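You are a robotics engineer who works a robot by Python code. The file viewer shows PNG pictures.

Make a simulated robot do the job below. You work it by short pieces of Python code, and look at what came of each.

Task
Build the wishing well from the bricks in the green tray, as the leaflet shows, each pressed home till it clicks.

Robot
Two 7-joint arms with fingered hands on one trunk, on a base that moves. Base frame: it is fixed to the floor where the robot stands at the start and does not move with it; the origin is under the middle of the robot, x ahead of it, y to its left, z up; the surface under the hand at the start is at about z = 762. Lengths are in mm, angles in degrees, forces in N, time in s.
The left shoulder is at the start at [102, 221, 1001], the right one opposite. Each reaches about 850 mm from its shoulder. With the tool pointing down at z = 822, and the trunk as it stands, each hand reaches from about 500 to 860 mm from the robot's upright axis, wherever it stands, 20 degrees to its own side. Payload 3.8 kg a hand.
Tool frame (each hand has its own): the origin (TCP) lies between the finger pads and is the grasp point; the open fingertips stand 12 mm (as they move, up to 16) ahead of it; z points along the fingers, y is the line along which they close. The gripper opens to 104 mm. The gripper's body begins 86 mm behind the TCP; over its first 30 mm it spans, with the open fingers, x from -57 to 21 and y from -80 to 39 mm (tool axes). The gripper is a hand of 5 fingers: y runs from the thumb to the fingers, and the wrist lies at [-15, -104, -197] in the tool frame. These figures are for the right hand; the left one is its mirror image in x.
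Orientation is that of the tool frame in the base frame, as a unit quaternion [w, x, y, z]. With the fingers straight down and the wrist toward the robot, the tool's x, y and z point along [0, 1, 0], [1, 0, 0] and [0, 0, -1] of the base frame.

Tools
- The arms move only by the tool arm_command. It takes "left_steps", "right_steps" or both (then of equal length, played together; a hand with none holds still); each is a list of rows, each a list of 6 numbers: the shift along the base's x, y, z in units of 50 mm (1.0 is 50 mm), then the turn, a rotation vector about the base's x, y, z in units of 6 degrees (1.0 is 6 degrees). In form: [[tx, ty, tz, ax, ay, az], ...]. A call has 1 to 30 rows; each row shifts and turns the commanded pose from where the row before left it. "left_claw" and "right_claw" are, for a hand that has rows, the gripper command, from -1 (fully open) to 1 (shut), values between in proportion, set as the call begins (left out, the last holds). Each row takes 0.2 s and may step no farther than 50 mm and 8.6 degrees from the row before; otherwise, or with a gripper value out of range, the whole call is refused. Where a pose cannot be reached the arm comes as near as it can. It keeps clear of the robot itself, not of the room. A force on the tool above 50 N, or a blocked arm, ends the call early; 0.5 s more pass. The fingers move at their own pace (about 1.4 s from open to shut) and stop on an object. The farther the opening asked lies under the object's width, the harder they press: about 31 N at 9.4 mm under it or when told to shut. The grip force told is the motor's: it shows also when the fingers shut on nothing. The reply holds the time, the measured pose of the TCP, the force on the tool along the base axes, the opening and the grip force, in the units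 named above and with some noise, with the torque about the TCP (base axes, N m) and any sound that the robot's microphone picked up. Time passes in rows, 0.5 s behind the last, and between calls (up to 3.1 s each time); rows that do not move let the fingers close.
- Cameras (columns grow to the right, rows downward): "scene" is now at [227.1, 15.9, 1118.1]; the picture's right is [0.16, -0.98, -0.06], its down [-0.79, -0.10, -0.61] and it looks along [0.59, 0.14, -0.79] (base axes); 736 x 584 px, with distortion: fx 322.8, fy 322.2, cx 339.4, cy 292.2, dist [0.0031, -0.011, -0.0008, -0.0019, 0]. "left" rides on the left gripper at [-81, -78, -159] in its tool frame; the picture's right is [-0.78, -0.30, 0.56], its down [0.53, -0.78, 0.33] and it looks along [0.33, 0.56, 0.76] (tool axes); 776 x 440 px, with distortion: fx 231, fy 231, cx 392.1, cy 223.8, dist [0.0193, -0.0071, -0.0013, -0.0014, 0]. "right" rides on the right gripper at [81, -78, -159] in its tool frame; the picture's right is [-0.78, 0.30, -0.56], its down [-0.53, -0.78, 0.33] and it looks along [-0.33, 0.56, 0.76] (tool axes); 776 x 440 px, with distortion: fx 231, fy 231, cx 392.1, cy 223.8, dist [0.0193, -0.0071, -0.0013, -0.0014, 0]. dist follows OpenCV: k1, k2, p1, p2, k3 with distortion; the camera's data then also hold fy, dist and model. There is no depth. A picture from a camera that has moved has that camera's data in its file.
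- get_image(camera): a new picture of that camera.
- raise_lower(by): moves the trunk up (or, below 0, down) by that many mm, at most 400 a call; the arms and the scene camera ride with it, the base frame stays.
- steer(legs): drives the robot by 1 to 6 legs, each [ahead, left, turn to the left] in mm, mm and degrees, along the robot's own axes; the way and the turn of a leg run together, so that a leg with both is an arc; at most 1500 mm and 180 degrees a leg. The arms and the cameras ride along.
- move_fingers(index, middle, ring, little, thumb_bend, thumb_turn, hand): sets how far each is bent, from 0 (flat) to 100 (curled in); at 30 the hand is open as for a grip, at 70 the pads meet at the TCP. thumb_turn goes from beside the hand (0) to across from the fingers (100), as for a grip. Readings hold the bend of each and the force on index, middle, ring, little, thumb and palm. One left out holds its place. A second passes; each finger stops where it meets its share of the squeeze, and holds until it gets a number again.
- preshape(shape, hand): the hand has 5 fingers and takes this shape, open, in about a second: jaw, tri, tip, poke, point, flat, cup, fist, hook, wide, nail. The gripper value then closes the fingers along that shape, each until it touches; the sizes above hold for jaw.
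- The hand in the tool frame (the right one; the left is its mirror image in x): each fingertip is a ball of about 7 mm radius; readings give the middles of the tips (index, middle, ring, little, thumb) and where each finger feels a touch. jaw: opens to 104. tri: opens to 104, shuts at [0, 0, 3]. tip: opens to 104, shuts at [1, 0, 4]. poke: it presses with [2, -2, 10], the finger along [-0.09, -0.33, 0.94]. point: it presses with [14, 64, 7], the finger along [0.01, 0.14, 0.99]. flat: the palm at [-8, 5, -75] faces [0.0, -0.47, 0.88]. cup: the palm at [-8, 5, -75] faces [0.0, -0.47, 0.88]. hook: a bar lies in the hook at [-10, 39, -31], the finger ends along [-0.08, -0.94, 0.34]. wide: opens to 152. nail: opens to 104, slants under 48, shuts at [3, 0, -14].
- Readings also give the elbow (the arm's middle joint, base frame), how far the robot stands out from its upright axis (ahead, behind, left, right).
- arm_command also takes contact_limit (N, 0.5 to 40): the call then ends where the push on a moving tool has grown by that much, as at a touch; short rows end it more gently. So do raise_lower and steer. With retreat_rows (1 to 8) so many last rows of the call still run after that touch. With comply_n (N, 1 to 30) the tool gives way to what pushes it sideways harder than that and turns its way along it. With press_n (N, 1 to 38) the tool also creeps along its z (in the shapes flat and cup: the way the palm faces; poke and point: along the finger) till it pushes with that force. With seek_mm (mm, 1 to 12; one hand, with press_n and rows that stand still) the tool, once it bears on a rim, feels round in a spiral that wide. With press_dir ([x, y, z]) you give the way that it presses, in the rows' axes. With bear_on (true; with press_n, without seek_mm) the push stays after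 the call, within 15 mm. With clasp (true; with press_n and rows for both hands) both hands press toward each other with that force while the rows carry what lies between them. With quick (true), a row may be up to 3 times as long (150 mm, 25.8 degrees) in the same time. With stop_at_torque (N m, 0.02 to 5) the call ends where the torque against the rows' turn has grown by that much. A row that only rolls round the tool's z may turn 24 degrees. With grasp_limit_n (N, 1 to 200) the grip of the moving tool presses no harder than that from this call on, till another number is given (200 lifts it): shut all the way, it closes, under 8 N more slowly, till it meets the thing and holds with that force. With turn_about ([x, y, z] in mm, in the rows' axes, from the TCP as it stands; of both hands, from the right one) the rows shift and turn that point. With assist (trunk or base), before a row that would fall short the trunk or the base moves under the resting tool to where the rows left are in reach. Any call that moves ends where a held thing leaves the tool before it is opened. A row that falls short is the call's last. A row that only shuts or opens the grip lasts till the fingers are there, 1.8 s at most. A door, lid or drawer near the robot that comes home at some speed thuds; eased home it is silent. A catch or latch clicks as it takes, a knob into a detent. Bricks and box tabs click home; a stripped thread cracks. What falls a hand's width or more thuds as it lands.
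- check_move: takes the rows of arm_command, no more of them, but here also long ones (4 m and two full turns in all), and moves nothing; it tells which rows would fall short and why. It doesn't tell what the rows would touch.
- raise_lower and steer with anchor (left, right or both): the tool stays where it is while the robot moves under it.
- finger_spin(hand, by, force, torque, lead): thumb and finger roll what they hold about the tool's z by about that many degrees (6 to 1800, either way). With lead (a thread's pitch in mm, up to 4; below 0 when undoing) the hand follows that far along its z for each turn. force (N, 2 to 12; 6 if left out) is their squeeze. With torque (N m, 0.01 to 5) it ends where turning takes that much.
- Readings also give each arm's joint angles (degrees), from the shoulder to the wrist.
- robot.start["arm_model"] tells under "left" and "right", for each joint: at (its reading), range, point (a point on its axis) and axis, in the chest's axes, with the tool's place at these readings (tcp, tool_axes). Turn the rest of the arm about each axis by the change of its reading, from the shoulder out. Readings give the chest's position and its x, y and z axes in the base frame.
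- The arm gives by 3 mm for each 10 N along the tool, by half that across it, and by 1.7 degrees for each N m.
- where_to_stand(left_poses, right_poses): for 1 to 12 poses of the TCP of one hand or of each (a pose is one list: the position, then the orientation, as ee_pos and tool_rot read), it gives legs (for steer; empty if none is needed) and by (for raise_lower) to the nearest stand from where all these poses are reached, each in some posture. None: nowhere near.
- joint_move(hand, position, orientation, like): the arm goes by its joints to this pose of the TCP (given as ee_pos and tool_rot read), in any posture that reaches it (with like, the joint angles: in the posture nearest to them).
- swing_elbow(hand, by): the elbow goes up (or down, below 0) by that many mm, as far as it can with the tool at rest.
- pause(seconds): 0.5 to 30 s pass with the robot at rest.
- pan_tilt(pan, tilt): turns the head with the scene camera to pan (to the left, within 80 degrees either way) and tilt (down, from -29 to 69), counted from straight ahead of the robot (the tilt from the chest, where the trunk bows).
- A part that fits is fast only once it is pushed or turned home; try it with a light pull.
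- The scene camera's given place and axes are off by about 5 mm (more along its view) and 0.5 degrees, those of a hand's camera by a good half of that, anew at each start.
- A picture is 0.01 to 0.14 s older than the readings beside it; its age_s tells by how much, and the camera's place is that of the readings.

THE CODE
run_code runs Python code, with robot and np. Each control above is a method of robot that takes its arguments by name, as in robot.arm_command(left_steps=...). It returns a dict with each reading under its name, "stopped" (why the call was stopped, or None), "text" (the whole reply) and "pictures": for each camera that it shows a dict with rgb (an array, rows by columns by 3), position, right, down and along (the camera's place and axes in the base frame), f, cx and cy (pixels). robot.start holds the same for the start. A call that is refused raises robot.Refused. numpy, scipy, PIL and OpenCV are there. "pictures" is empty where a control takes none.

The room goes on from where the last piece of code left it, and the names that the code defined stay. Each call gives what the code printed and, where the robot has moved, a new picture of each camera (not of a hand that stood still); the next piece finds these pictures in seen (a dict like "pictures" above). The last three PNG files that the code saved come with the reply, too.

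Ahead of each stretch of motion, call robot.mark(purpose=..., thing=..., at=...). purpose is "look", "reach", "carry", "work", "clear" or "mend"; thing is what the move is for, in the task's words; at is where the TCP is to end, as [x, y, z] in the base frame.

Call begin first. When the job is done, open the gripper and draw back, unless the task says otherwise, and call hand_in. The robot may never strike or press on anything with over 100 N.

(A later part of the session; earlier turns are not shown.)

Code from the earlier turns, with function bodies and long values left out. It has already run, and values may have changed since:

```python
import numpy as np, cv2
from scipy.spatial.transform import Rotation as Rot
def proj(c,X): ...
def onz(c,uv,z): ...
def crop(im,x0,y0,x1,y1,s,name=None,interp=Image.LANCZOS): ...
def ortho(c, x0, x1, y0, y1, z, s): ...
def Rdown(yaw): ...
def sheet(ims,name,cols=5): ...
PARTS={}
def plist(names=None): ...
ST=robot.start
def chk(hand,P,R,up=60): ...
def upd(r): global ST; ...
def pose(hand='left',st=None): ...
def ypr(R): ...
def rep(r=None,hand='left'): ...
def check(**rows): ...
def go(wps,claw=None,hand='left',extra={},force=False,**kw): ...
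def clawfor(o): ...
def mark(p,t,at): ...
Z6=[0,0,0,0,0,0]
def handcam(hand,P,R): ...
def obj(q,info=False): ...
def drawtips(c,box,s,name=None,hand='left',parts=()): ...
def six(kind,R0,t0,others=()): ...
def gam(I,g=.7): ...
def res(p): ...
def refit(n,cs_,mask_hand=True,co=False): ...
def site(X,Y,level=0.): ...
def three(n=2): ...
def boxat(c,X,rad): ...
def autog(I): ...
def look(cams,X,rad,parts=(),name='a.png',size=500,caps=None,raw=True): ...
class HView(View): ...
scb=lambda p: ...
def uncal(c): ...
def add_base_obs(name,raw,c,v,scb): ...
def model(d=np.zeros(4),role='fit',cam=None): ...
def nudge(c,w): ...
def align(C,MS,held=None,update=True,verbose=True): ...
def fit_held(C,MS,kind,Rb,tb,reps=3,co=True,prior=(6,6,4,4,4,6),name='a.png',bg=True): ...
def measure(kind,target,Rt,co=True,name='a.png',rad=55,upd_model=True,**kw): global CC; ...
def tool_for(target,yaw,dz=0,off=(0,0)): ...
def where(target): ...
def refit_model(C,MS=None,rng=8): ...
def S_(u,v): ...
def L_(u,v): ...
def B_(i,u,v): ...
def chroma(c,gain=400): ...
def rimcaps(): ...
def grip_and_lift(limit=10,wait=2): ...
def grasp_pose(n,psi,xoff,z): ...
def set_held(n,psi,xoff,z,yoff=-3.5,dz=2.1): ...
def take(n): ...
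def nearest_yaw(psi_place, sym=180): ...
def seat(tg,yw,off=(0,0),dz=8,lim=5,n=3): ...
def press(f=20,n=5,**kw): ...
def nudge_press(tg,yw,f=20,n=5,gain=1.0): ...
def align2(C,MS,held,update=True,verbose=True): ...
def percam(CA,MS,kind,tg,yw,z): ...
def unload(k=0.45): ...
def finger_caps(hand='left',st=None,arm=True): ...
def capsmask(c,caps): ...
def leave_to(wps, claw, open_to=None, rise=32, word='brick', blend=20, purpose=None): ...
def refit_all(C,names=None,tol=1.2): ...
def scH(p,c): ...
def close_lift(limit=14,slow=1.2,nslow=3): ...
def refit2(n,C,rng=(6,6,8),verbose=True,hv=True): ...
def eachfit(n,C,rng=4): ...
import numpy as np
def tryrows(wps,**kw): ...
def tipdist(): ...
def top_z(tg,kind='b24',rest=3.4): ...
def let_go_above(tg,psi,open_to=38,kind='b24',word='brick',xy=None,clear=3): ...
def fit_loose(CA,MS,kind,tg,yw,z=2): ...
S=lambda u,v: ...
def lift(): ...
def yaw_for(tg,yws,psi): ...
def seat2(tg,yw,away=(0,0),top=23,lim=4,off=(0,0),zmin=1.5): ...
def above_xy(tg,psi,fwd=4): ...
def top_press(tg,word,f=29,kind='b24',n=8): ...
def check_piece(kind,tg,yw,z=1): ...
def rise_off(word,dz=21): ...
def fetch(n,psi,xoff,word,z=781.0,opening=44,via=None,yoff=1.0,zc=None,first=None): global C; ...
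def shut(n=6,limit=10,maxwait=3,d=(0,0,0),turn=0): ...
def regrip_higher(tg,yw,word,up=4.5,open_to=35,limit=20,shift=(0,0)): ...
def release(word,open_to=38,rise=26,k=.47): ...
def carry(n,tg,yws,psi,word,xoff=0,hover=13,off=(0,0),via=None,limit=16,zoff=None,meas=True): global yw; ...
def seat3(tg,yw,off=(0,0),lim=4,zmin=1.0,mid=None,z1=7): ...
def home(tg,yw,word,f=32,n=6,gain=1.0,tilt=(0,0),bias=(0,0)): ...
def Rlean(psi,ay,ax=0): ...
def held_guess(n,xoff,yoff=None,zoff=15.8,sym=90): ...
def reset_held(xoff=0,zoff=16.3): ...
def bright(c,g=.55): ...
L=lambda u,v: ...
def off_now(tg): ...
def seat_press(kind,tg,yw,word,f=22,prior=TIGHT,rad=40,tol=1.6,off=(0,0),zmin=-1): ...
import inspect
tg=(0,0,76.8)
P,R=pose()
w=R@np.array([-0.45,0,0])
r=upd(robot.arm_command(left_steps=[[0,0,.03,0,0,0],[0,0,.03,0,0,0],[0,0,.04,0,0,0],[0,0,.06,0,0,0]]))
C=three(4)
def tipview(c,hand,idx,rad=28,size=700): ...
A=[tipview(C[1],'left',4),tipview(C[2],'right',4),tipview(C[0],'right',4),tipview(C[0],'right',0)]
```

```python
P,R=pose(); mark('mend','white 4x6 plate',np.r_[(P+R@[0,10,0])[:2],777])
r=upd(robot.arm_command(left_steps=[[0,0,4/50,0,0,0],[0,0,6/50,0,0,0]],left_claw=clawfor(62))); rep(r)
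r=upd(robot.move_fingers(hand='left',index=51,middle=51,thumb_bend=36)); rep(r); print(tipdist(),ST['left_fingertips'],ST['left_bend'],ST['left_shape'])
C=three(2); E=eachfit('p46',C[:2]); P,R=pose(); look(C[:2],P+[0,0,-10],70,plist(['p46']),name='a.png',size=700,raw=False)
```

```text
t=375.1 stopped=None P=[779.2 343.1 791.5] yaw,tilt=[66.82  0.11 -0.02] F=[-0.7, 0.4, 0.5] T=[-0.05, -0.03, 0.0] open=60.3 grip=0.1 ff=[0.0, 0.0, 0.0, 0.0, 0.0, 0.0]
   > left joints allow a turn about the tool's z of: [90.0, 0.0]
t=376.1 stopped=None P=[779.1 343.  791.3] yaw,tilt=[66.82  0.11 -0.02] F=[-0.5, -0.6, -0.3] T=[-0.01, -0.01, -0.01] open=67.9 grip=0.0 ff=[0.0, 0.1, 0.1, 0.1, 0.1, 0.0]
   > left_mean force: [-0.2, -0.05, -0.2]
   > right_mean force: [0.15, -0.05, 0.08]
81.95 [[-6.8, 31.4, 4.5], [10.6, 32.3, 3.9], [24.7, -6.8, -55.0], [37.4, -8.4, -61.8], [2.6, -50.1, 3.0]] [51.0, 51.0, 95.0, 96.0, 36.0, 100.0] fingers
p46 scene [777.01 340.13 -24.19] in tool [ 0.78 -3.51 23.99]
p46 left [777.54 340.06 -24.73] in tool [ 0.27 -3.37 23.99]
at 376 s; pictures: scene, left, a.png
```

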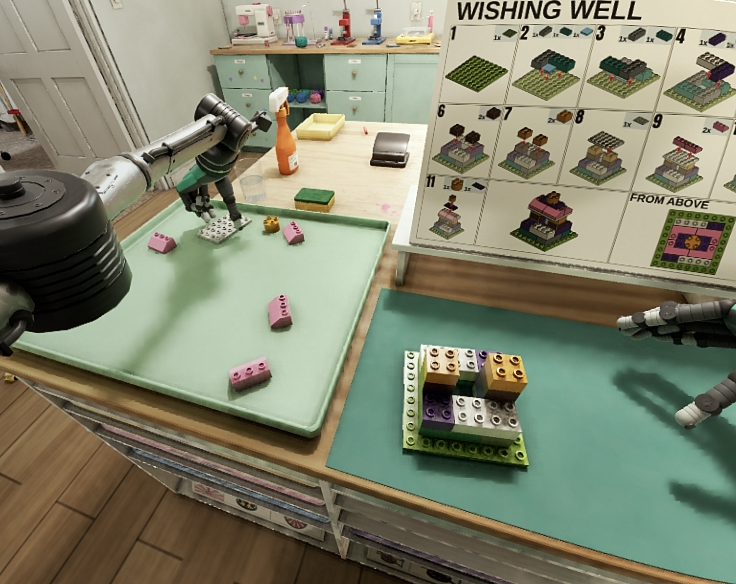

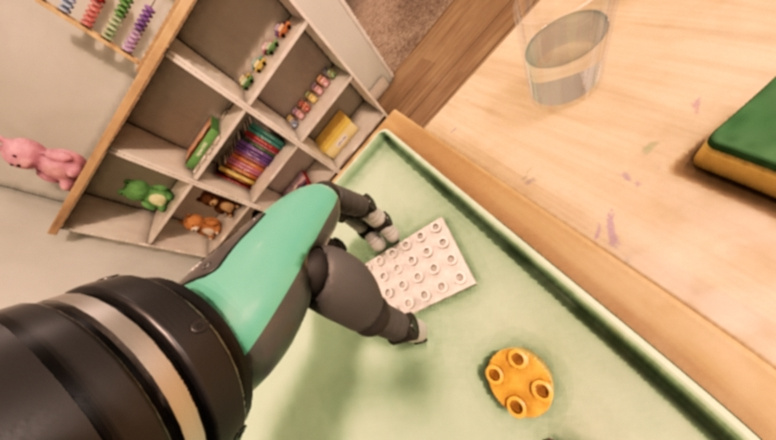

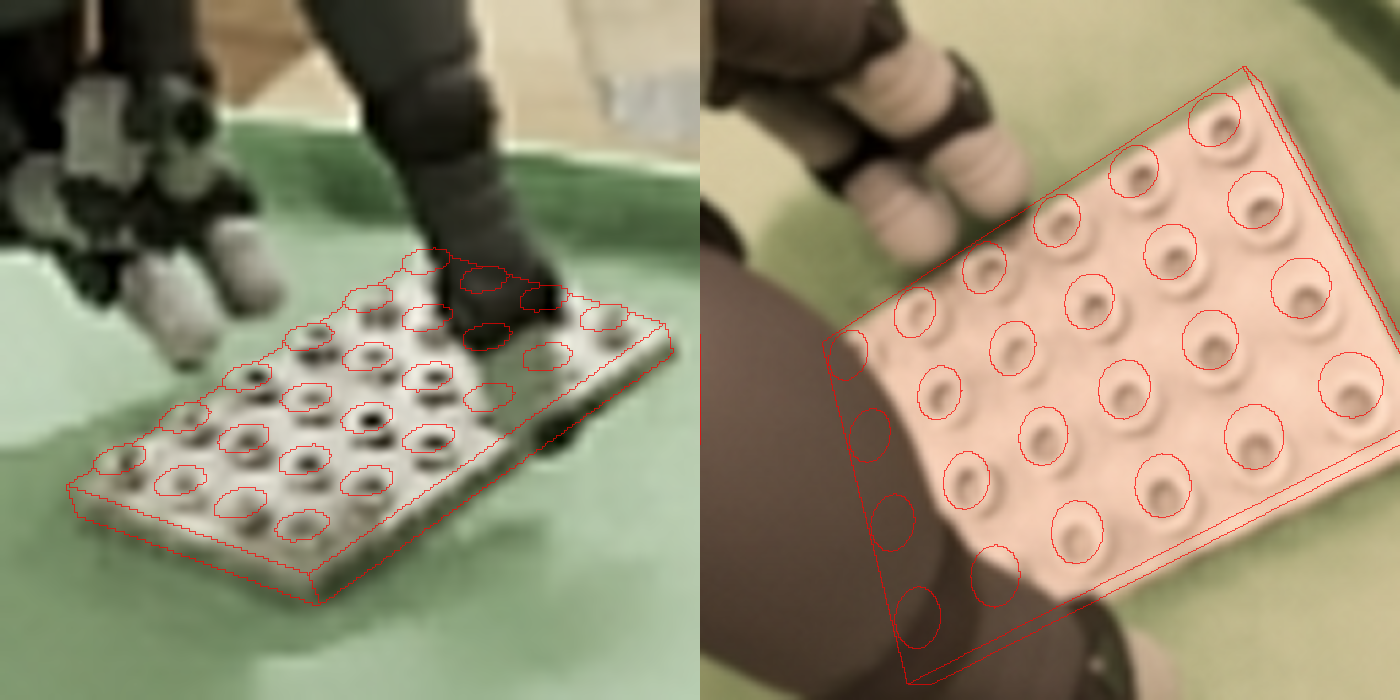

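```python
PARTS['p46']['p'][:]=[777.3,340.1,767.3,-24.5]
P,R=pose(); Rg=Rot.from_rotvec(np.radians(Rdown(65.5)@np.array([-0.9,0,0]))).as_matrix()@Rdown(65.5)
d=R@[-1.7,5.9,0]; w=np.degrees(Rot.from_matrix(Rg@R.T).as_rotvec())
rows=[[d[0]/50,d[1]/50,-1/50,*(w/6)],[0,0,-3/50,0,0,0],[0,0,-4/50,0,0,0],[0,0,-3/50,0,0,0],[0,0,-1.5/50,0,0,0]]
r=upd(robot.arm_command(left_steps=rows,contact_limit=3)); rep(r)
if not r['stopped']:
    r=upd(robot.arm_command(left_steps=[Z6]*3,press_n=5,press_dir=[0,0,-1])); rep(r)
print(tipdist(),ST['left_fingertips'])
C=three(2); E=eachfit('p46',C[:2]); P,R=pose(); look(C[:2],P+R@[0,-9,8],70,[],name='a.png',size=700,raw=False)
```

```text
t=377.7 stopped=None P=[781.7 347.1 779. ] yaw,tilt=[65.63  0.65 -0.26] F=[-0.2, 1.0, 0.6] T=[0.01, -0.03, -0.03] open=69.3 grip=0.1 ff=[0.0, 0.0, 0.0, 0.0, 0.0, 0.0]
   > left joints allow a turn about the tool's z of: [90.0, 0.0]
t=378.5 stopped=None P=[782.4 347.4 778. ] yaw,tilt=[65.4   0.82 -0.53] F=[0.3, 0.6, 6.5] T=[0.14, -0.06, 0.02] open=69.3 grip=2.8 ff=[1.3, 3.8, 0.1, 0.1, 0.2, 0.0]
   > left_mean force: [0.49, 0.36, 2.69]
   > left_touch: [[-10.7, 33.9, 11.9], [9.2, 30.9, 11.8], -, -, [1.5, -51.4, 10.0]]
   > right_mean force: [-0.15, 0.3, 0.02]
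   > left joints allow a turn about the tool's z of: [90.0, 0.0]
84.35 [[-6.8, 31.4, 4.5], [10.6, 32.3, 3.9], [24.7, -6.8, -55.0], [37.4, -8.4, -61.8], [2.1, -52.5, 3.2]]
p46 scene [777.42 340.23 -23.87] in tool [ 1.57 -8.77 10.55]
p46 left [776.69 339.41 -24.66] in tool [ 1.89 -9.82 10.53]
at 379 s; pictures: scene, left, a.png
```

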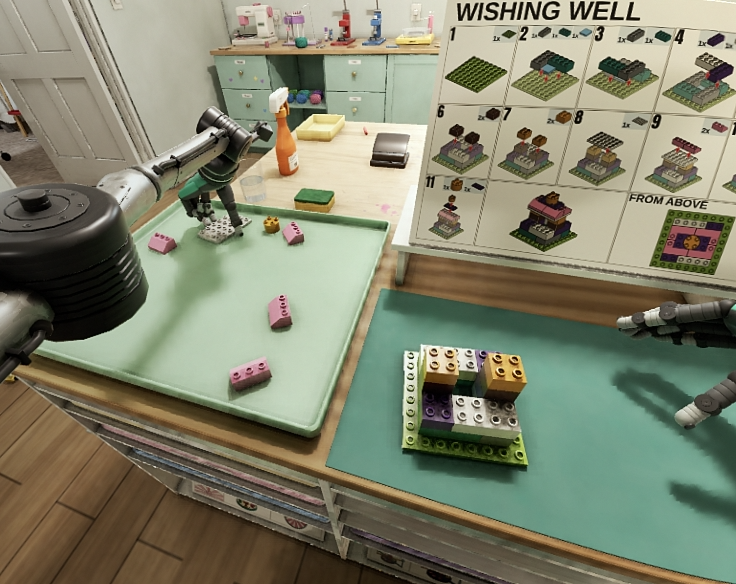

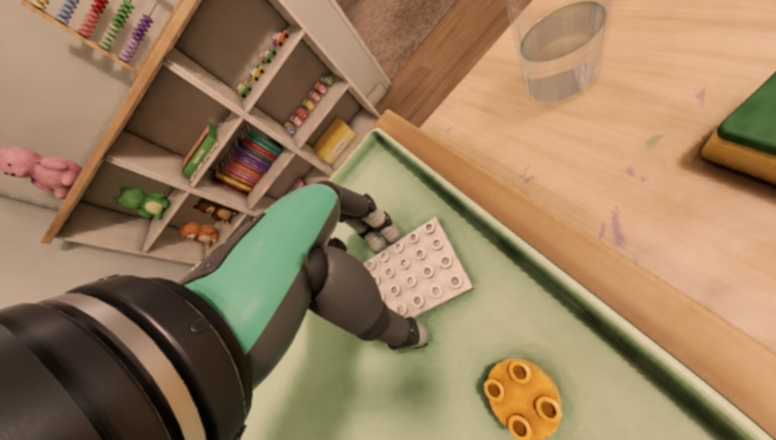

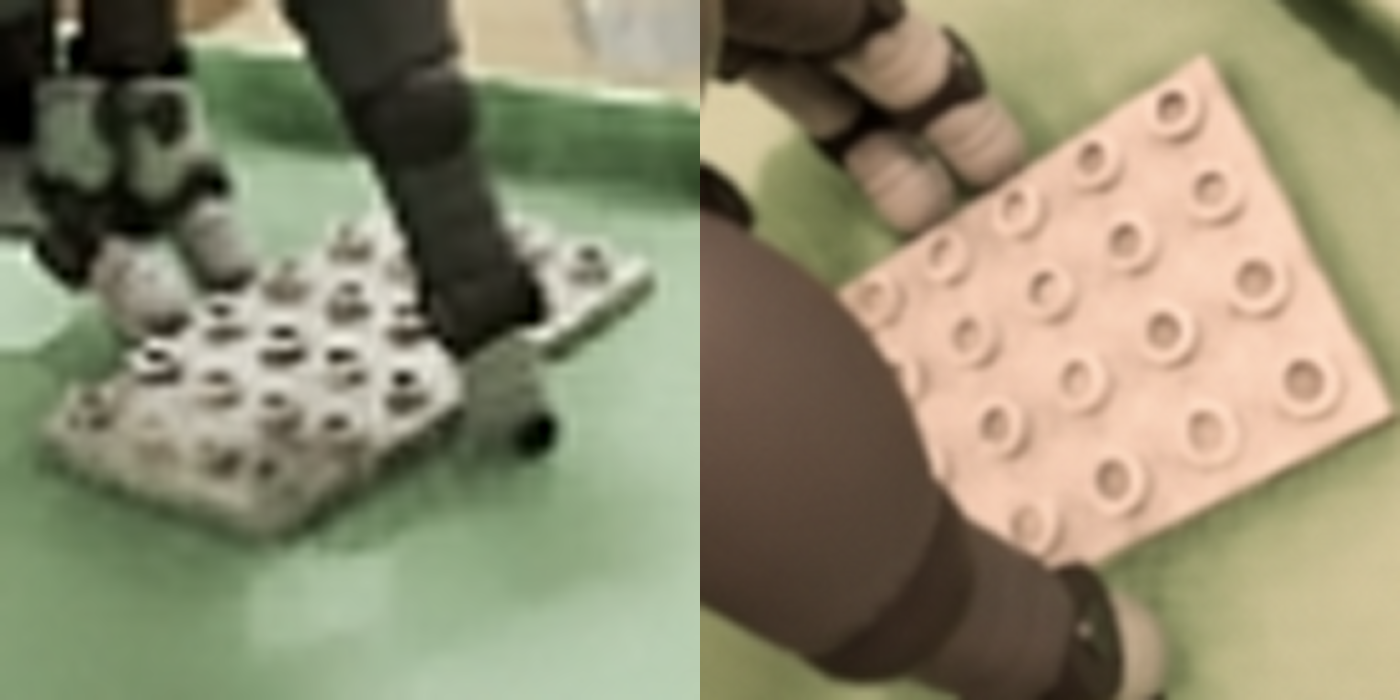

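```python
P,R=pose(); w=R@np.array([-0.6,0,0])
r=upd(robot.arm_command(left_steps=[[0,0,0.2/50,*(w/6)]],grasp_limit_n=8)); rep(r)
r=upd(robot.move_fingers(hand='left',index=70,middle=70)); rep(r); print(tipdist(),ST['left_fingertips'],ST['left_bend'])
```

```text
t=379.2 stopped=None P=[780.1 347.  776.7] yaw,tilt=[65.63  1.   -0.8 ] F=[0.5, 0.7, 4.6] T=[0.05, -0.1, 0.03] open=68.4 grip=2.3 ff=[3.9, 0.0, 0.0, 0.1, 1.2, 0.1]
   > left_touch: [[-11.6, 33.9, 12.6], -, -, -, [1.4, -51.7, 10.9]]
   > left joints allow a turn about the tool's z of: [90.0, 0.0]
t=380.4 stopped=None P=[781.4 348.3 777.3] yaw,tilt=[65.51  1.11 -0.83] F=[0.0, 0.5, 5.7] T=[0.12, -0.03, -0.03] open=64.6 grip=2.2 ff=[2.1, 2.7, 0.1, 0.0, 0.3, 0.0]
   > left_mean force: [1.19, 0.85, 5.03]
   > left_touch: [[-10.3, 28.0, 12.0], [8.7, 29.3, 11.5], -, -, [2.8, -52.5, 10.4]]
   > right_mean force: [-0.18, 0.08, 0.11]
80.65 [[-5.9, 26.4, 4.8], [11.9, 31.3, 3.4], [24.7, -6.8, -55.0], [37.4, -8.4, -61.8], [2.8, -51.8, 3.3]] [54.0, 52.0, 95.0, 96.0, 36.0, 99.0]
at 380 s; pictures: scene, left
```

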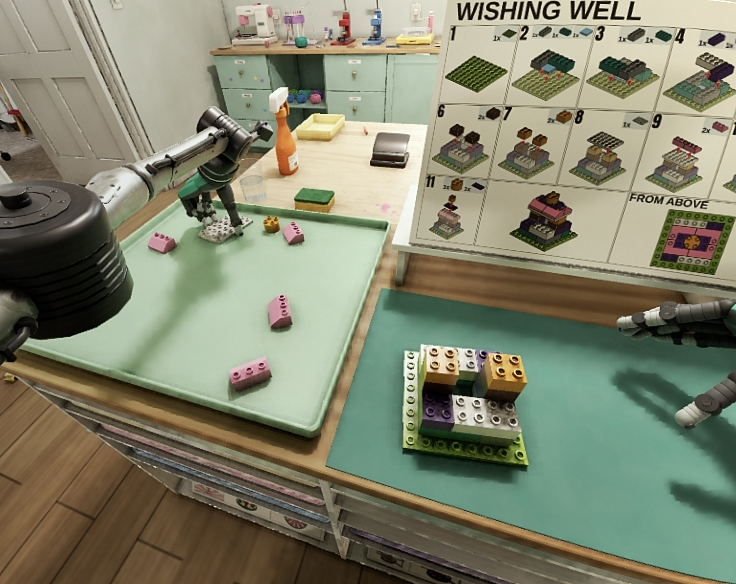

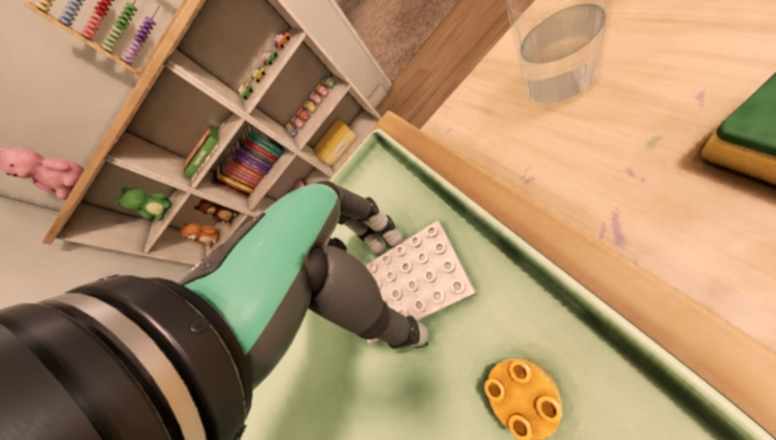

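```python
P,R=pose(); w=R@np.array([-0.7,0,0])
r=upd(robot.arm_command(left_steps=[[0,0,0,*(w/6)]]+[Z6]*4,grasp_limit_n=14,turn_about=list(R@np.array([0,-52,10.])))); rep(r); print(tipdist(),ST['left_fingertips'],ST['left_bend'])
C=three(2); E=eachfit('p46',C[:2]); P,R=pose(); look(C[:2],P+R@[0,-9,8],70,[],name='a.png',size=700,raw=False)
```

```text
t=382.1 stopped=stopped in row 5 (left hand): the held thing left the tool; the commanded pose is now the measured one P=[779.6 346.4 777.8] yaw,tilt=[65.4   1.72 -0.73] F=[-0.2, 0.1, 1.5] T=[-0.03, 0.01, 0.0] open=61.1 grip=2.0 ff=[1.4, 0.0, 0.0, 0.0, 1.8, 0.0]
   > left_mean force: [1.01, 0.86, 3.98]
   > left_touch: [[-5.9, 17.6, 5.8], -, -, -, [3.0, -46.5, 5.5]]
   > right_mean force: [0.35, -0.06, 0.02]
   > left joints allow a turn about the tool's z of: [90.0, 0.0]
   > stopped in row 5 (left hand): the held thing left the tool; the commanded pose is now the measured one
79.15 [[-6.8, 24.4, 4.2], [12.1, 30.3, 4.9], [24.7, -6.8, -55.0], [37.4, -8.4, -61.8], [2.9, -51.8, 3.0]] [57.0, 52.0, 95.0, 96.0, 36.0, 100.0]
p46 scene [773.87 334.96 -26.33] in tool [  0.44 -13.12  10.08]
p46 left [774.84 333.93 -27.09] in tool [ -0.87 -13.65  10.06]
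at 382 s; pictures: scene, left, a.png
```

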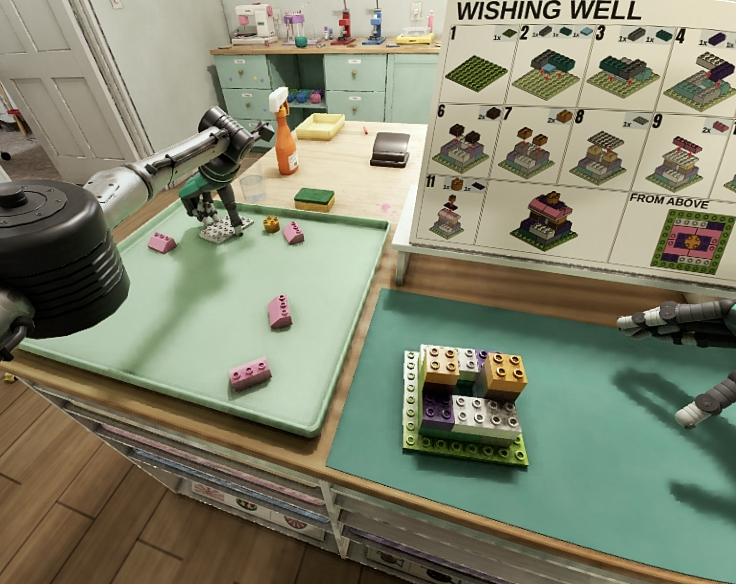

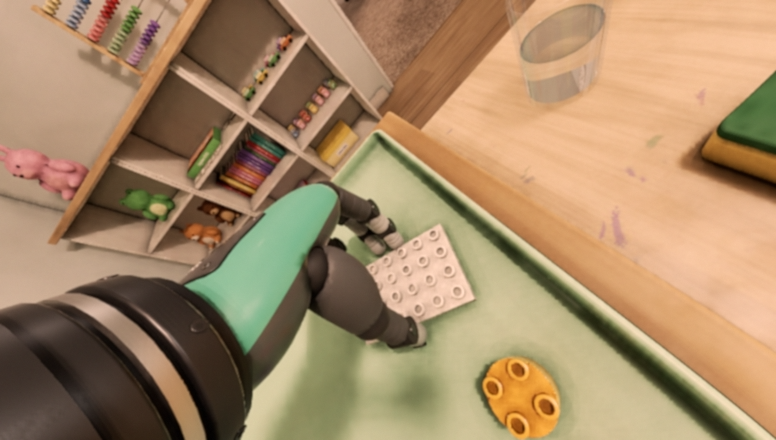

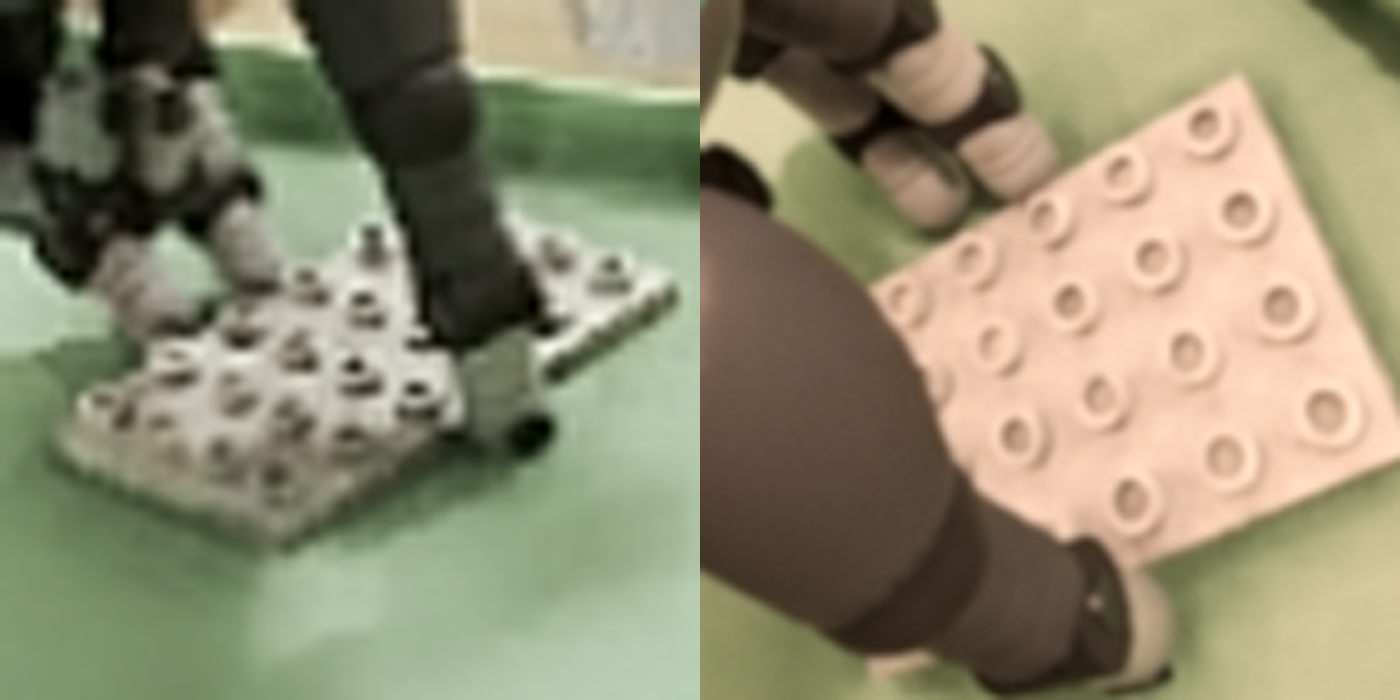

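```python
r=upd(robot.move_fingers(hand='left',index=70,middle=70)); rep(r); print(tipdist(),ST['left_fingertips'],ST['left_bend'])
```

```text
t=383.4 stopped=None P=[781.4 349.4 780.7] yaw,tilt=[65.4   2.05 -0.8 ] F=[0.8, 1.9, 5.6] T=[0.12, 0.02, -0.05] open=58.4 grip=4.1 ff=[0.4, 6.0, 0.0, 0.0, 2.1, 0.0]
   > left_mean force: [0.72, 0.71, 3.38]
   > left_touch: [[-8.5, 15.7, 8.7], [8.8, 20.4, 14.1], -, -, [1.9, -47.8, 7.4]]
   > right_mean force: [-0.07, 0.16, 0.05]
74.1 [[-8.0, 19.3, 5.0], [12.1, 22.3, 7.6], [24.7, -6.8, -55.0], [37.4, -8.4, -61.8], [2.9, -53.3, 3.5]] [60.0, 57.0, 95.0, 96.0, 36.0, 100.0]
at 383 s; pictures: scene
```

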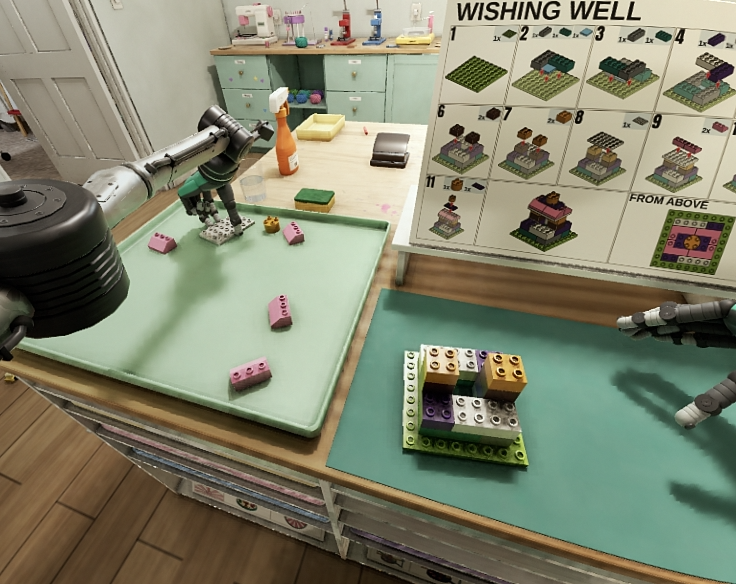

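```python
r=upd(robot.move_fingers(hand='left',index=56,middle=56,thumb_bend=34)); rep(r); print(tipdist(),ST['left_fingertips'],ST['left_bend'])
C=three(2); E=eachfit('p46',C[:2],rng=8); P,R=pose(); look(C[:2],P+R@[0,-9,8],70,[],name='a.png',size=700,raw=False)
```

```text
t=384.7 stopped=None P=[780.9 345.  780.1] yaw,tilt=[65.29  1.83 -0.75] F=[-0.7, -1.5, 3.8] T=[0.04, -0.01, 0.02] open=65.8 grip=1.9 ff=[0.1, 3.5, 0.0, 0.1, 0.2, 0.0]
   > left_mean force: [0.66, 1.03, 4.96]
   > left_touch: [-, [8.8, 20.6, 14.9], -, -, -]
   > right_mean force: [0.04, 0.07, -0.22]
79.1 [[-8.1, 23.1, 4.8], [13.0, 22.1, 5.5], [24.7, -6.8, -55.0], [37.4, -8.4, -61.8], [2.8, -56.5, 2.1]] [57.0, 57.0, 95.0, 96.0, 35.0, 100.0]
p46 scene [771.98 329.77 -26.91] in tool [  1.72 -17.99  12.19]
p46 left [772.08 329.18 -27.58] in tool [  1.38 -18.49  12.17]
at 385 s; pictures: scene, left, a.png
```

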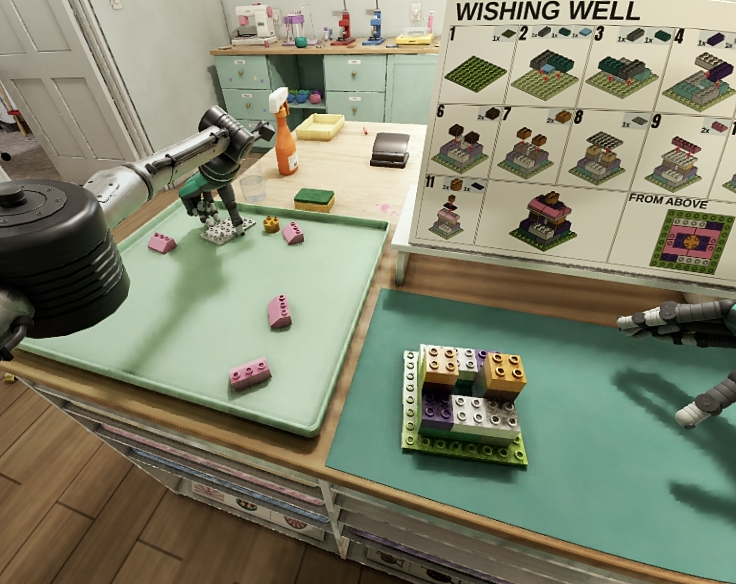

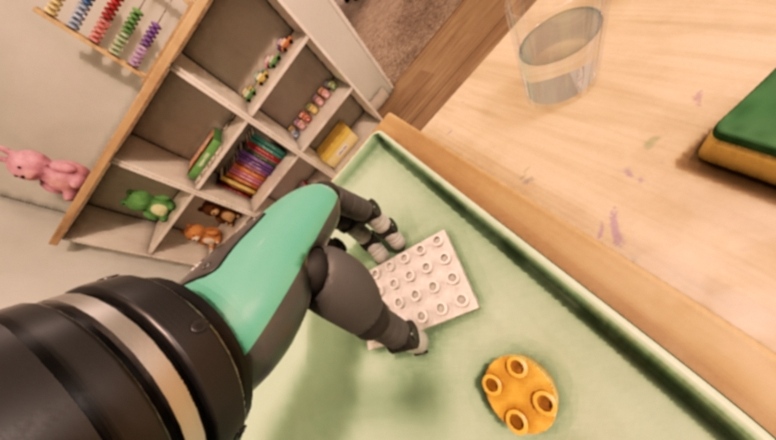

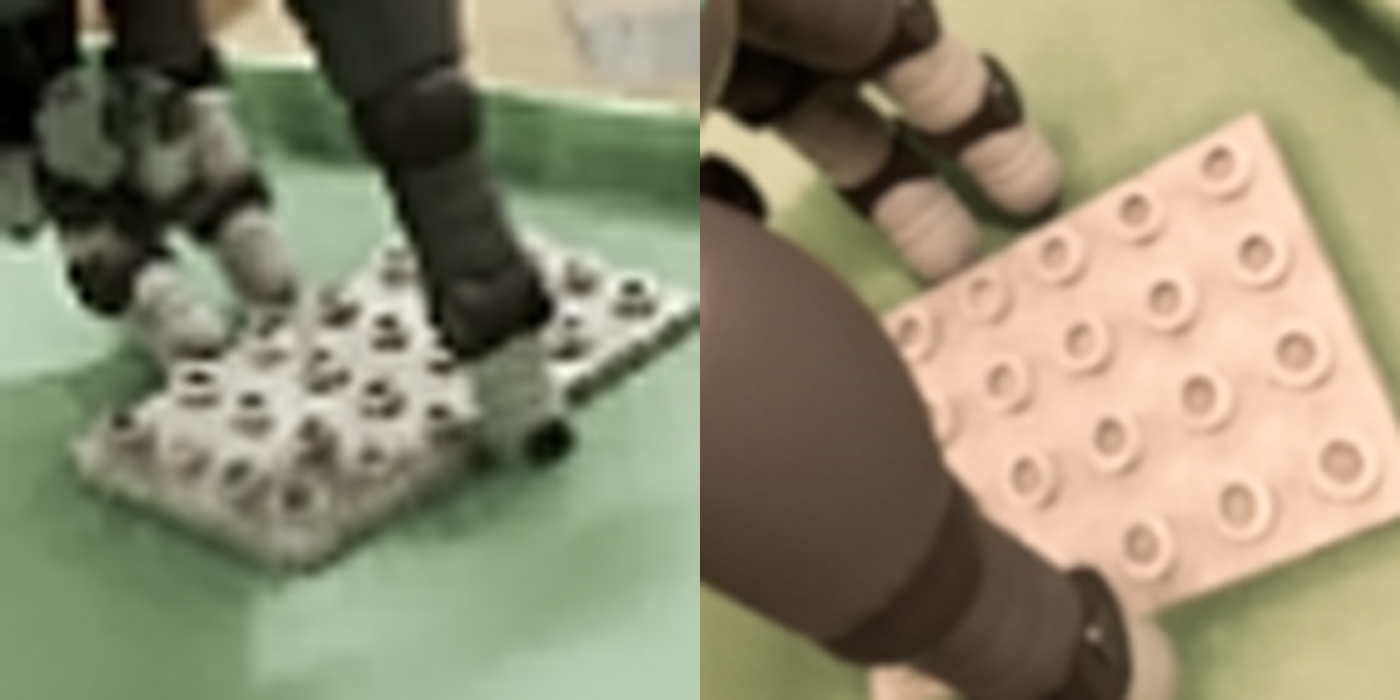

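```python
P,R=pose(); w=np.array([0,0,-2.0]); d=R@[-1,-1.0,0]
r=upd(robot.arm_command(left_steps=[[d[0]/50,d[1]/50,5/50,*(w/6)]])); rep(r); print(tipdist(),ST['left_fingertips'],ST['left_bend'])
```

```text
t=385.4 stopped=None P=[782.3 346.  781.6] yaw,tilt=[63.4   1.95 -0.7 ] F=[-1.0, 0.1, 0.4] T=[0.01, 0.01, -0.02] open=65.1 grip=0.2 ff=[0.0, 0.3, 0.1, 0.0, 0.1, 0.1]
   > left joints allow a turn about the tool's z of: [90.0, 0.0]
79.4 [[-8.1, 23.1, 4.8], [11.5, 22.7, 8.1], [24.7, -6.8, -55.0], [37.4, -8.4, -61.8], [2.8, -56.5, 2.1]] [57.0, 56.0, 95.0, 96.0, 33.0, 100.0]
at 385 s; pictures: scene
```

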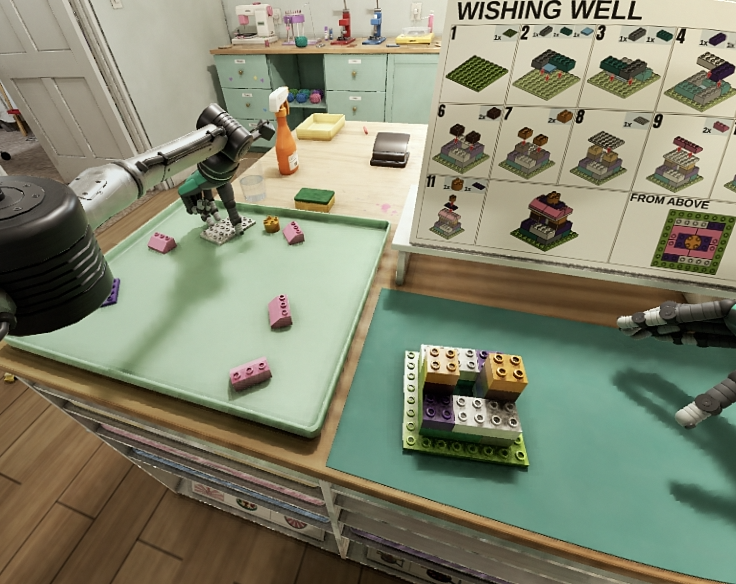

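```python
r=upd(robot.move_fingers(hand='left',middle=48)); rep(r); print(tipdist(),ST['left_fingertips'],ST['left_bend'])
if ST['left_fingertips'][1][2]<5.5:
    r=upd(robot.move_fingers(hand='left',middle=56)); rep(r); print(tipdist(),ST['left_fingertips'],ST['left_bend'])
C=three(2); E=eachfit('p46',C[:2],rng=8); P,R=pose(); look(C[:2],P+R@[0,-9,8],70,[],name='a.png',size=700,raw=False)
```

```text
t=386.7 stopped=None P=[782.4 345.6 781.8] yaw,tilt=[63.4   1.95 -0.7 ] F=[0.3, 0.3, 0.3] T=[0.02, 0.0, -0.02] open=65.3 grip=0.0 ff=[0.0, 0.0, 0.0, 0.0, 0.1, 0.0]
   > left_mean force: [0.0, -0.06, 0.21]
   > right_mean force: [0.31, -0.01, -0.07]
84.5 [[-6.1, 25.2, 3.8], [10.4, 34.6, 4.5], [24.7, -6.8, -55.0], [37.4, -8.4, -61.8], [2.1, -54.6, 3.0]] [56.0, 49.0, 95.0, 96.0, 35.0, 100.0]
t=387.6 stopped=None P=[782.4 345.6 781.7] yaw,tilt=[63.4   1.95 -0.7 ] F=[-0.4, -0.7, 0.2] T=[0.02, 0.0, -0.01] open=65.3 grip=0.1 ff=[0.0, 0.0, 0.1, 0.0, 0.1, 0.0]
   > left_mean force: [0.34, 0.21, -0.09]
   > right_mean force: [-0.26, -0.07, 0.2]
80.1 [[-6.1, 25.2, 3.8], [10.7, 25.8, 3.9], [24.7, -6.8, -55.0], [37.4, -8.4, -61.8], [2.1, -54.6, 3.0]] [56.0, 56.0, 95.0, 96.0, 35.0, 100.0]
p46 scene [772.24 330.44 -27.14] in tool [  2.23 -18.61  13.75]
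p46 left [769.14 332.36 -26.4 ] in tool [  5.86 -18.28  13.78]
at 388 s; pictures: scene, a.png
```

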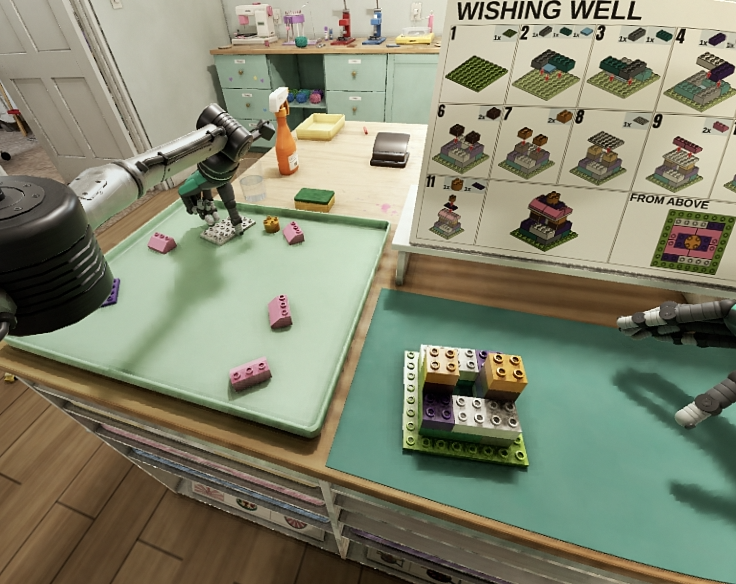

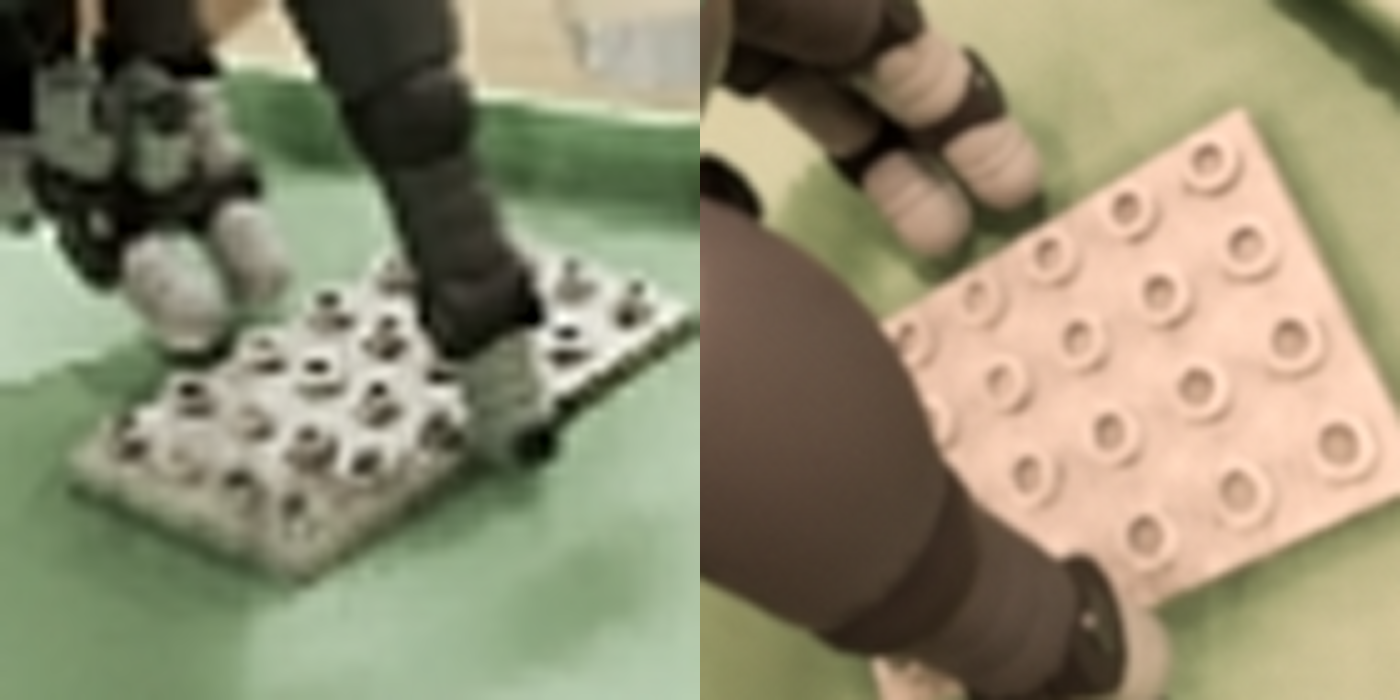

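```python
PARTS['p46']['p'][:]=[772.2,330.0,767.3,-27.1]
P,R=pose(); d=Rdown(63.2)@[0,-3.8,0]; w=R@np.array([0.3,0,0])+[0,0,-0.4]
r=upd(robot.arm_command(left_steps=[[d[0]/50,d[1]/50,-0.5/50,*(w/6)],[0,0,-2/50,0,0,0],[0,0,-1.2/50,0,0,0]],grasp_limit_n=7)); rep(r)
r=upd(robot.arm_command(left_steps=[Z6]*3,press_n=4,press_dir=[0,0,-1])); rep(r); print(tipdist(),ST['left_fingertips'])
```

```text
t=388.8 stopped=None P=[778.9 342.  779.5] yaw,tilt=[63.04  1.57 -0.85] F=[0.3, 0.8, 0.2] T=[0.02, -0.02, -0.01] open=65.3 grip=0.0 ff=[0.1, 0.1, 0.1, 0.1, 0.0, 0.0]
   > left joints allow a turn about the tool's z of: [90.0, 0.0]
t=389.7 stopped=None P=[779.5 342.6 776.2] yaw,tilt=[63.04  1.54 -0.96] F=[-0.9, -0.7, 5.0] T=[-0.03, 0.0, 0.02] open=64.4 grip=2.1 ff=[1.7, 0.3, 0.0, 0.1, 2.0, 0.0]
   > left_mean force: [-0.44, 0.32, 2.42]
   > left_touch: [[-10.4, 25.3, 11.8], [7.4, 24.1, 12.3], -, -, [3.4, -53.5, 9.7]]
   > right_mean force: [0.01, 0.02, 0.05]
   > left joints allow a turn about the tool's z of: [90.0, 0.0]
79.8 [[-6.1, 25.2, 3.8], [10.7, 25.8, 3.9], [24.7, -6.8, -55.0], [37.4, -8.4, -61.8], [3.2, -54.3, 2.9]]
at 390 s; pictures: scene, left
```

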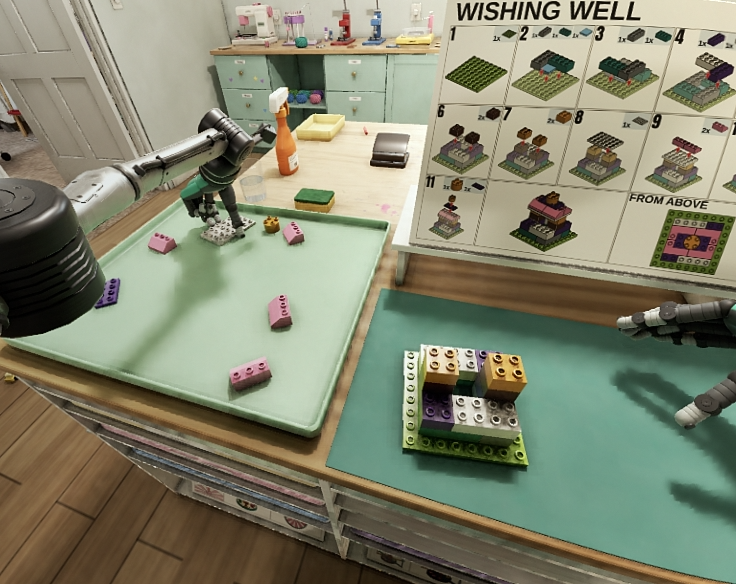

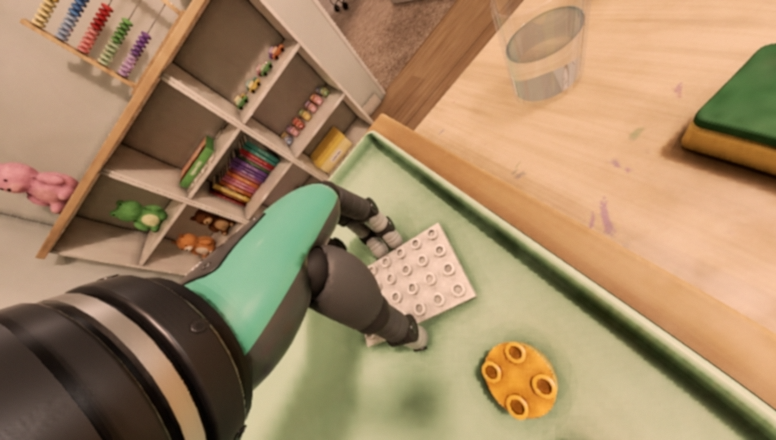

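```python
r=upd(robot.move_fingers(hand='left',thumb_bend=44)); rep(r); print(tipdist(),ST['left_fingertips'],ST['left_bend'])
```

```text
t=391.0 stopped=None P=[779.6 342.5 776.2] yaw,tilt=[62.93  1.45 -0.82] F=[-0.3, 0.8, 4.3] T=[-0.16, 0.09, -0.05] open=63.1 grip=2.4 ff=[0.1, 1.2, 0.1, 0.1, 3.9, 0.1]
   > left_mean force: [-0.42, 0.03, 4.42]
   > left_touch: [-, [10.1, 20.9, 9.1], -, -, [-1.7, -56.5, 8.7]]
   > right_mean force: [-0.02, 0.08, 0.05]
77.4 [[-7.0, 25.1, 4.1], [12.1, 25.1, 4.2], [24.7, -6.8, -55.0], [37.4, -8.4, -61.8], [0.8, -52.3, 2.0]] [56.0, 56.0, 95.0, 96.0, 38.0, 100.0]
at 391 s; pictures: scene
```

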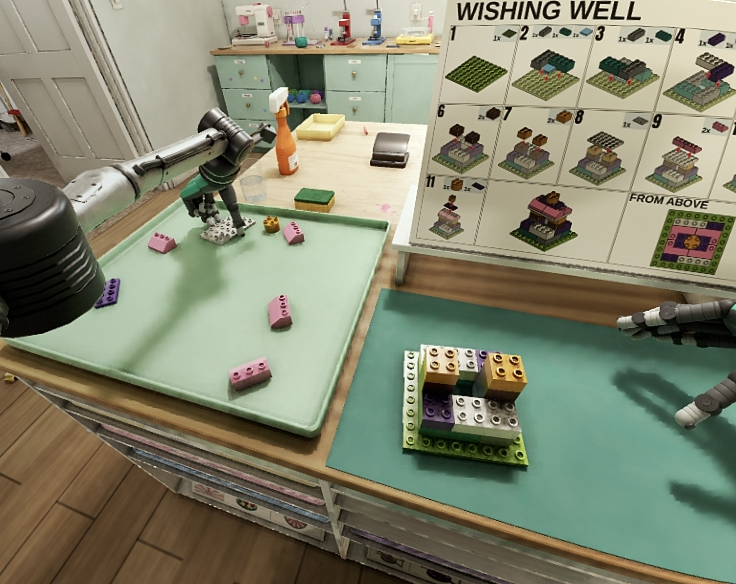

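```python
P,R=pose(); w=R@np.array([0.6,0,0])
r=upd(robot.arm_command(left_steps=[[0,0,0.1/50,*(w/6)]],grasp_limit_n=13)); rep(r); print(tipdist(),ST['left_fingertips'],ST['left_bend'])
if ST['left_finger forces'][4]<5.5:
    r=upd(robot.move_fingers(hand='left',thumb_bend=44)); rep(r); print(tipdist(),ST['left_fingertips'],ST['left_bend'])
```

```text
t=392.0 stopped=stopped in row 1 (left hand): the held thing left the tool; the commanded pose is now the measured one P=[780.2 342.2 778.2] yaw,tilt=[63.04  1.09 -0.38] F=[0.5, 0.4, 1.1] T=[0.03, -0.03, -0.01] open=60.8 grip=2.2 ff=[1.7, 0.5, 0.0, 0.1, 1.7, 0.0]
   > left_touch: [[-8.5, 22.8, 9.1], [10.6, 18.9, 5.9], -, -, [0.0, -45.2, 5.1]]
   > left joints allow a turn about the tool's z of: [90.0, 0.0]
   > stopped in row 1 (left hand): the held thing left the tool; the commanded pose is now the measured one
75.85 [[-7.1, 24.8, 4.1], [11.1, 25.3, 4.0], [24.7, -6.8, -55.0], [37.4, -8.4, -61.8], [-0.4, -50.8, 2.3]] [56.0, 57.0, 95.0, 96.0, 39.0, 99.0]
t=393.0 stopped=None P=[779.8 340.4 778.8] yaw,tilt=[62.82  0.95 -0.47] F=[-0.9, -2.2, 5.8] T=[-0.05, 0.04, 0.02] open=55.6 grip=8.0 ff=[3.3, 3.7, 0.0, 0.0, 8.3, 0.0]
   > left_mean force: [-0.53, -1.35, 3.84]
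   > left_touch: [[-6.2, 26.0, 6.5], [10.5, 25.7, 8.3], -, -, [1.4, -37.3, 6.6]]
   > right_mean force: [-0.08, 0.31, -0.11]
70.5 [[-6.0, 28.7, 4.4], [10.3, 29.5, 4.6], [24.7, -6.8, -55.0], [37.4, -8.4, -61.8], [1.5, -41.4, 2.6]] [52.0, 53.0, 95.0, 96.0, 47.0, 100.0]
at 393 s; pictures: scene, left
```

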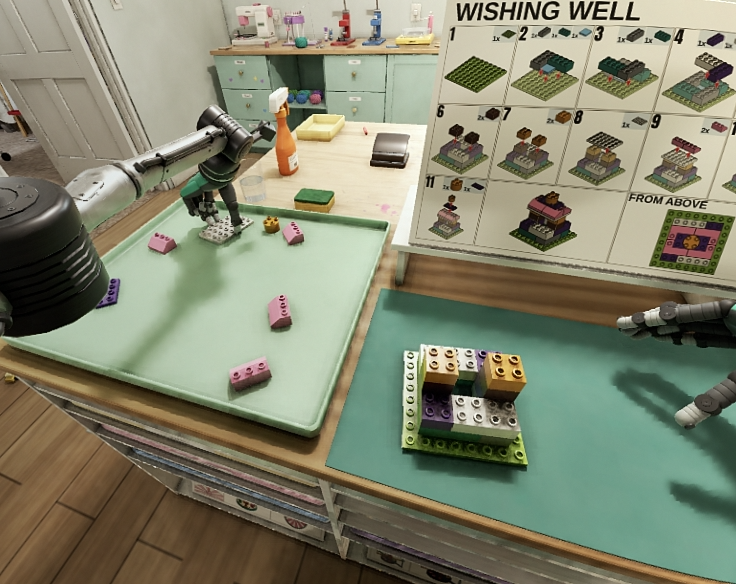

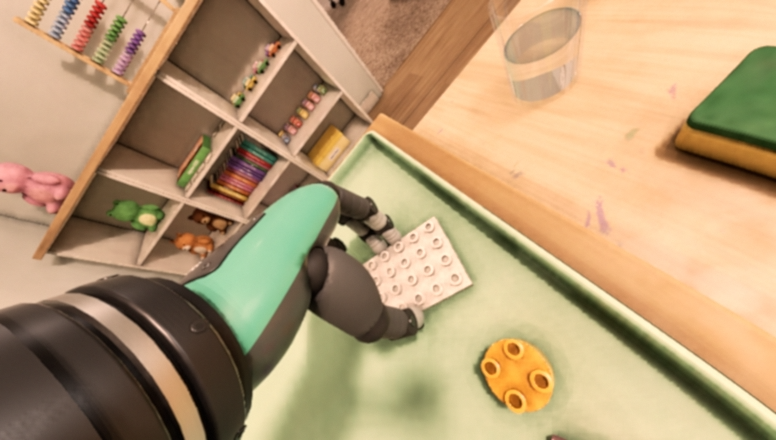

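```python
C=three(3); E=eachfit('p46',C[:2],rng=8)
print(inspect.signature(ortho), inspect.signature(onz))
def orth(c,x0,x1,y0,y1,z,s=4):
    xs=np.arange(x1,x0,-1/s); ys=np.arange(y1,y0,-1/s); X,Y=np.meshgrid(xs,ys,indexing='ij')
    uv=np.array(proj(c,np.c_[X.ravel(),Y.ravel(),np.full(X.size,z)])).reshape(X.shape+(2,)).astype(np.float32)
    I=cv2.remap(autog(c['rgb']),uv[...,0],uv[...,1],cv2.INTER_CUBIC)
    for x in range(int(np.ceil(x0/10)*10),int(x1),10):
        r_=int((x1-x)*s); I[r_,::6]=[255,0,0]; cv2.putText(I,str(x),(2,r_-2),0,.4,(255,255,0),1)
    for y in range(int(np.ceil(y0/20)*20),int(y1),20):
        c_=int((y1-y)*s); I[::6,c_]=[255,0,0]; cv2.putText(I,str(y),(c_+2,12),0,.4,(255,255,0),1)
    return I
sheet([orth(C[1],720,880,240,410,767),orth(C[1],720,880,240,410,786)],'a.png',2)
```

```text
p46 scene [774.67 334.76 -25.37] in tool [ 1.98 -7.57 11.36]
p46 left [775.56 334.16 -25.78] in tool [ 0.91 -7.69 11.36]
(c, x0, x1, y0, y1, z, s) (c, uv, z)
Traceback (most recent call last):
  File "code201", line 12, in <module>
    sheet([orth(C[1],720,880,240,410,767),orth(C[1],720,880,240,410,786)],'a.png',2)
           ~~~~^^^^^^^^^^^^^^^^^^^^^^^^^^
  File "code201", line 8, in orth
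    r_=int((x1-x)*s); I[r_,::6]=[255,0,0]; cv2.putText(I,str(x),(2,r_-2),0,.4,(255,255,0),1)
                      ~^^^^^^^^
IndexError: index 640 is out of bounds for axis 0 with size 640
at 393 s; pictures: none, as the robot has not moved
```

```python
sheet([orth(C[1],721,881,241,411,767),orth(C[1],721,881,241,411,786)],'a.png',2)
```

```text
at 393 s; pictures: a.png
```

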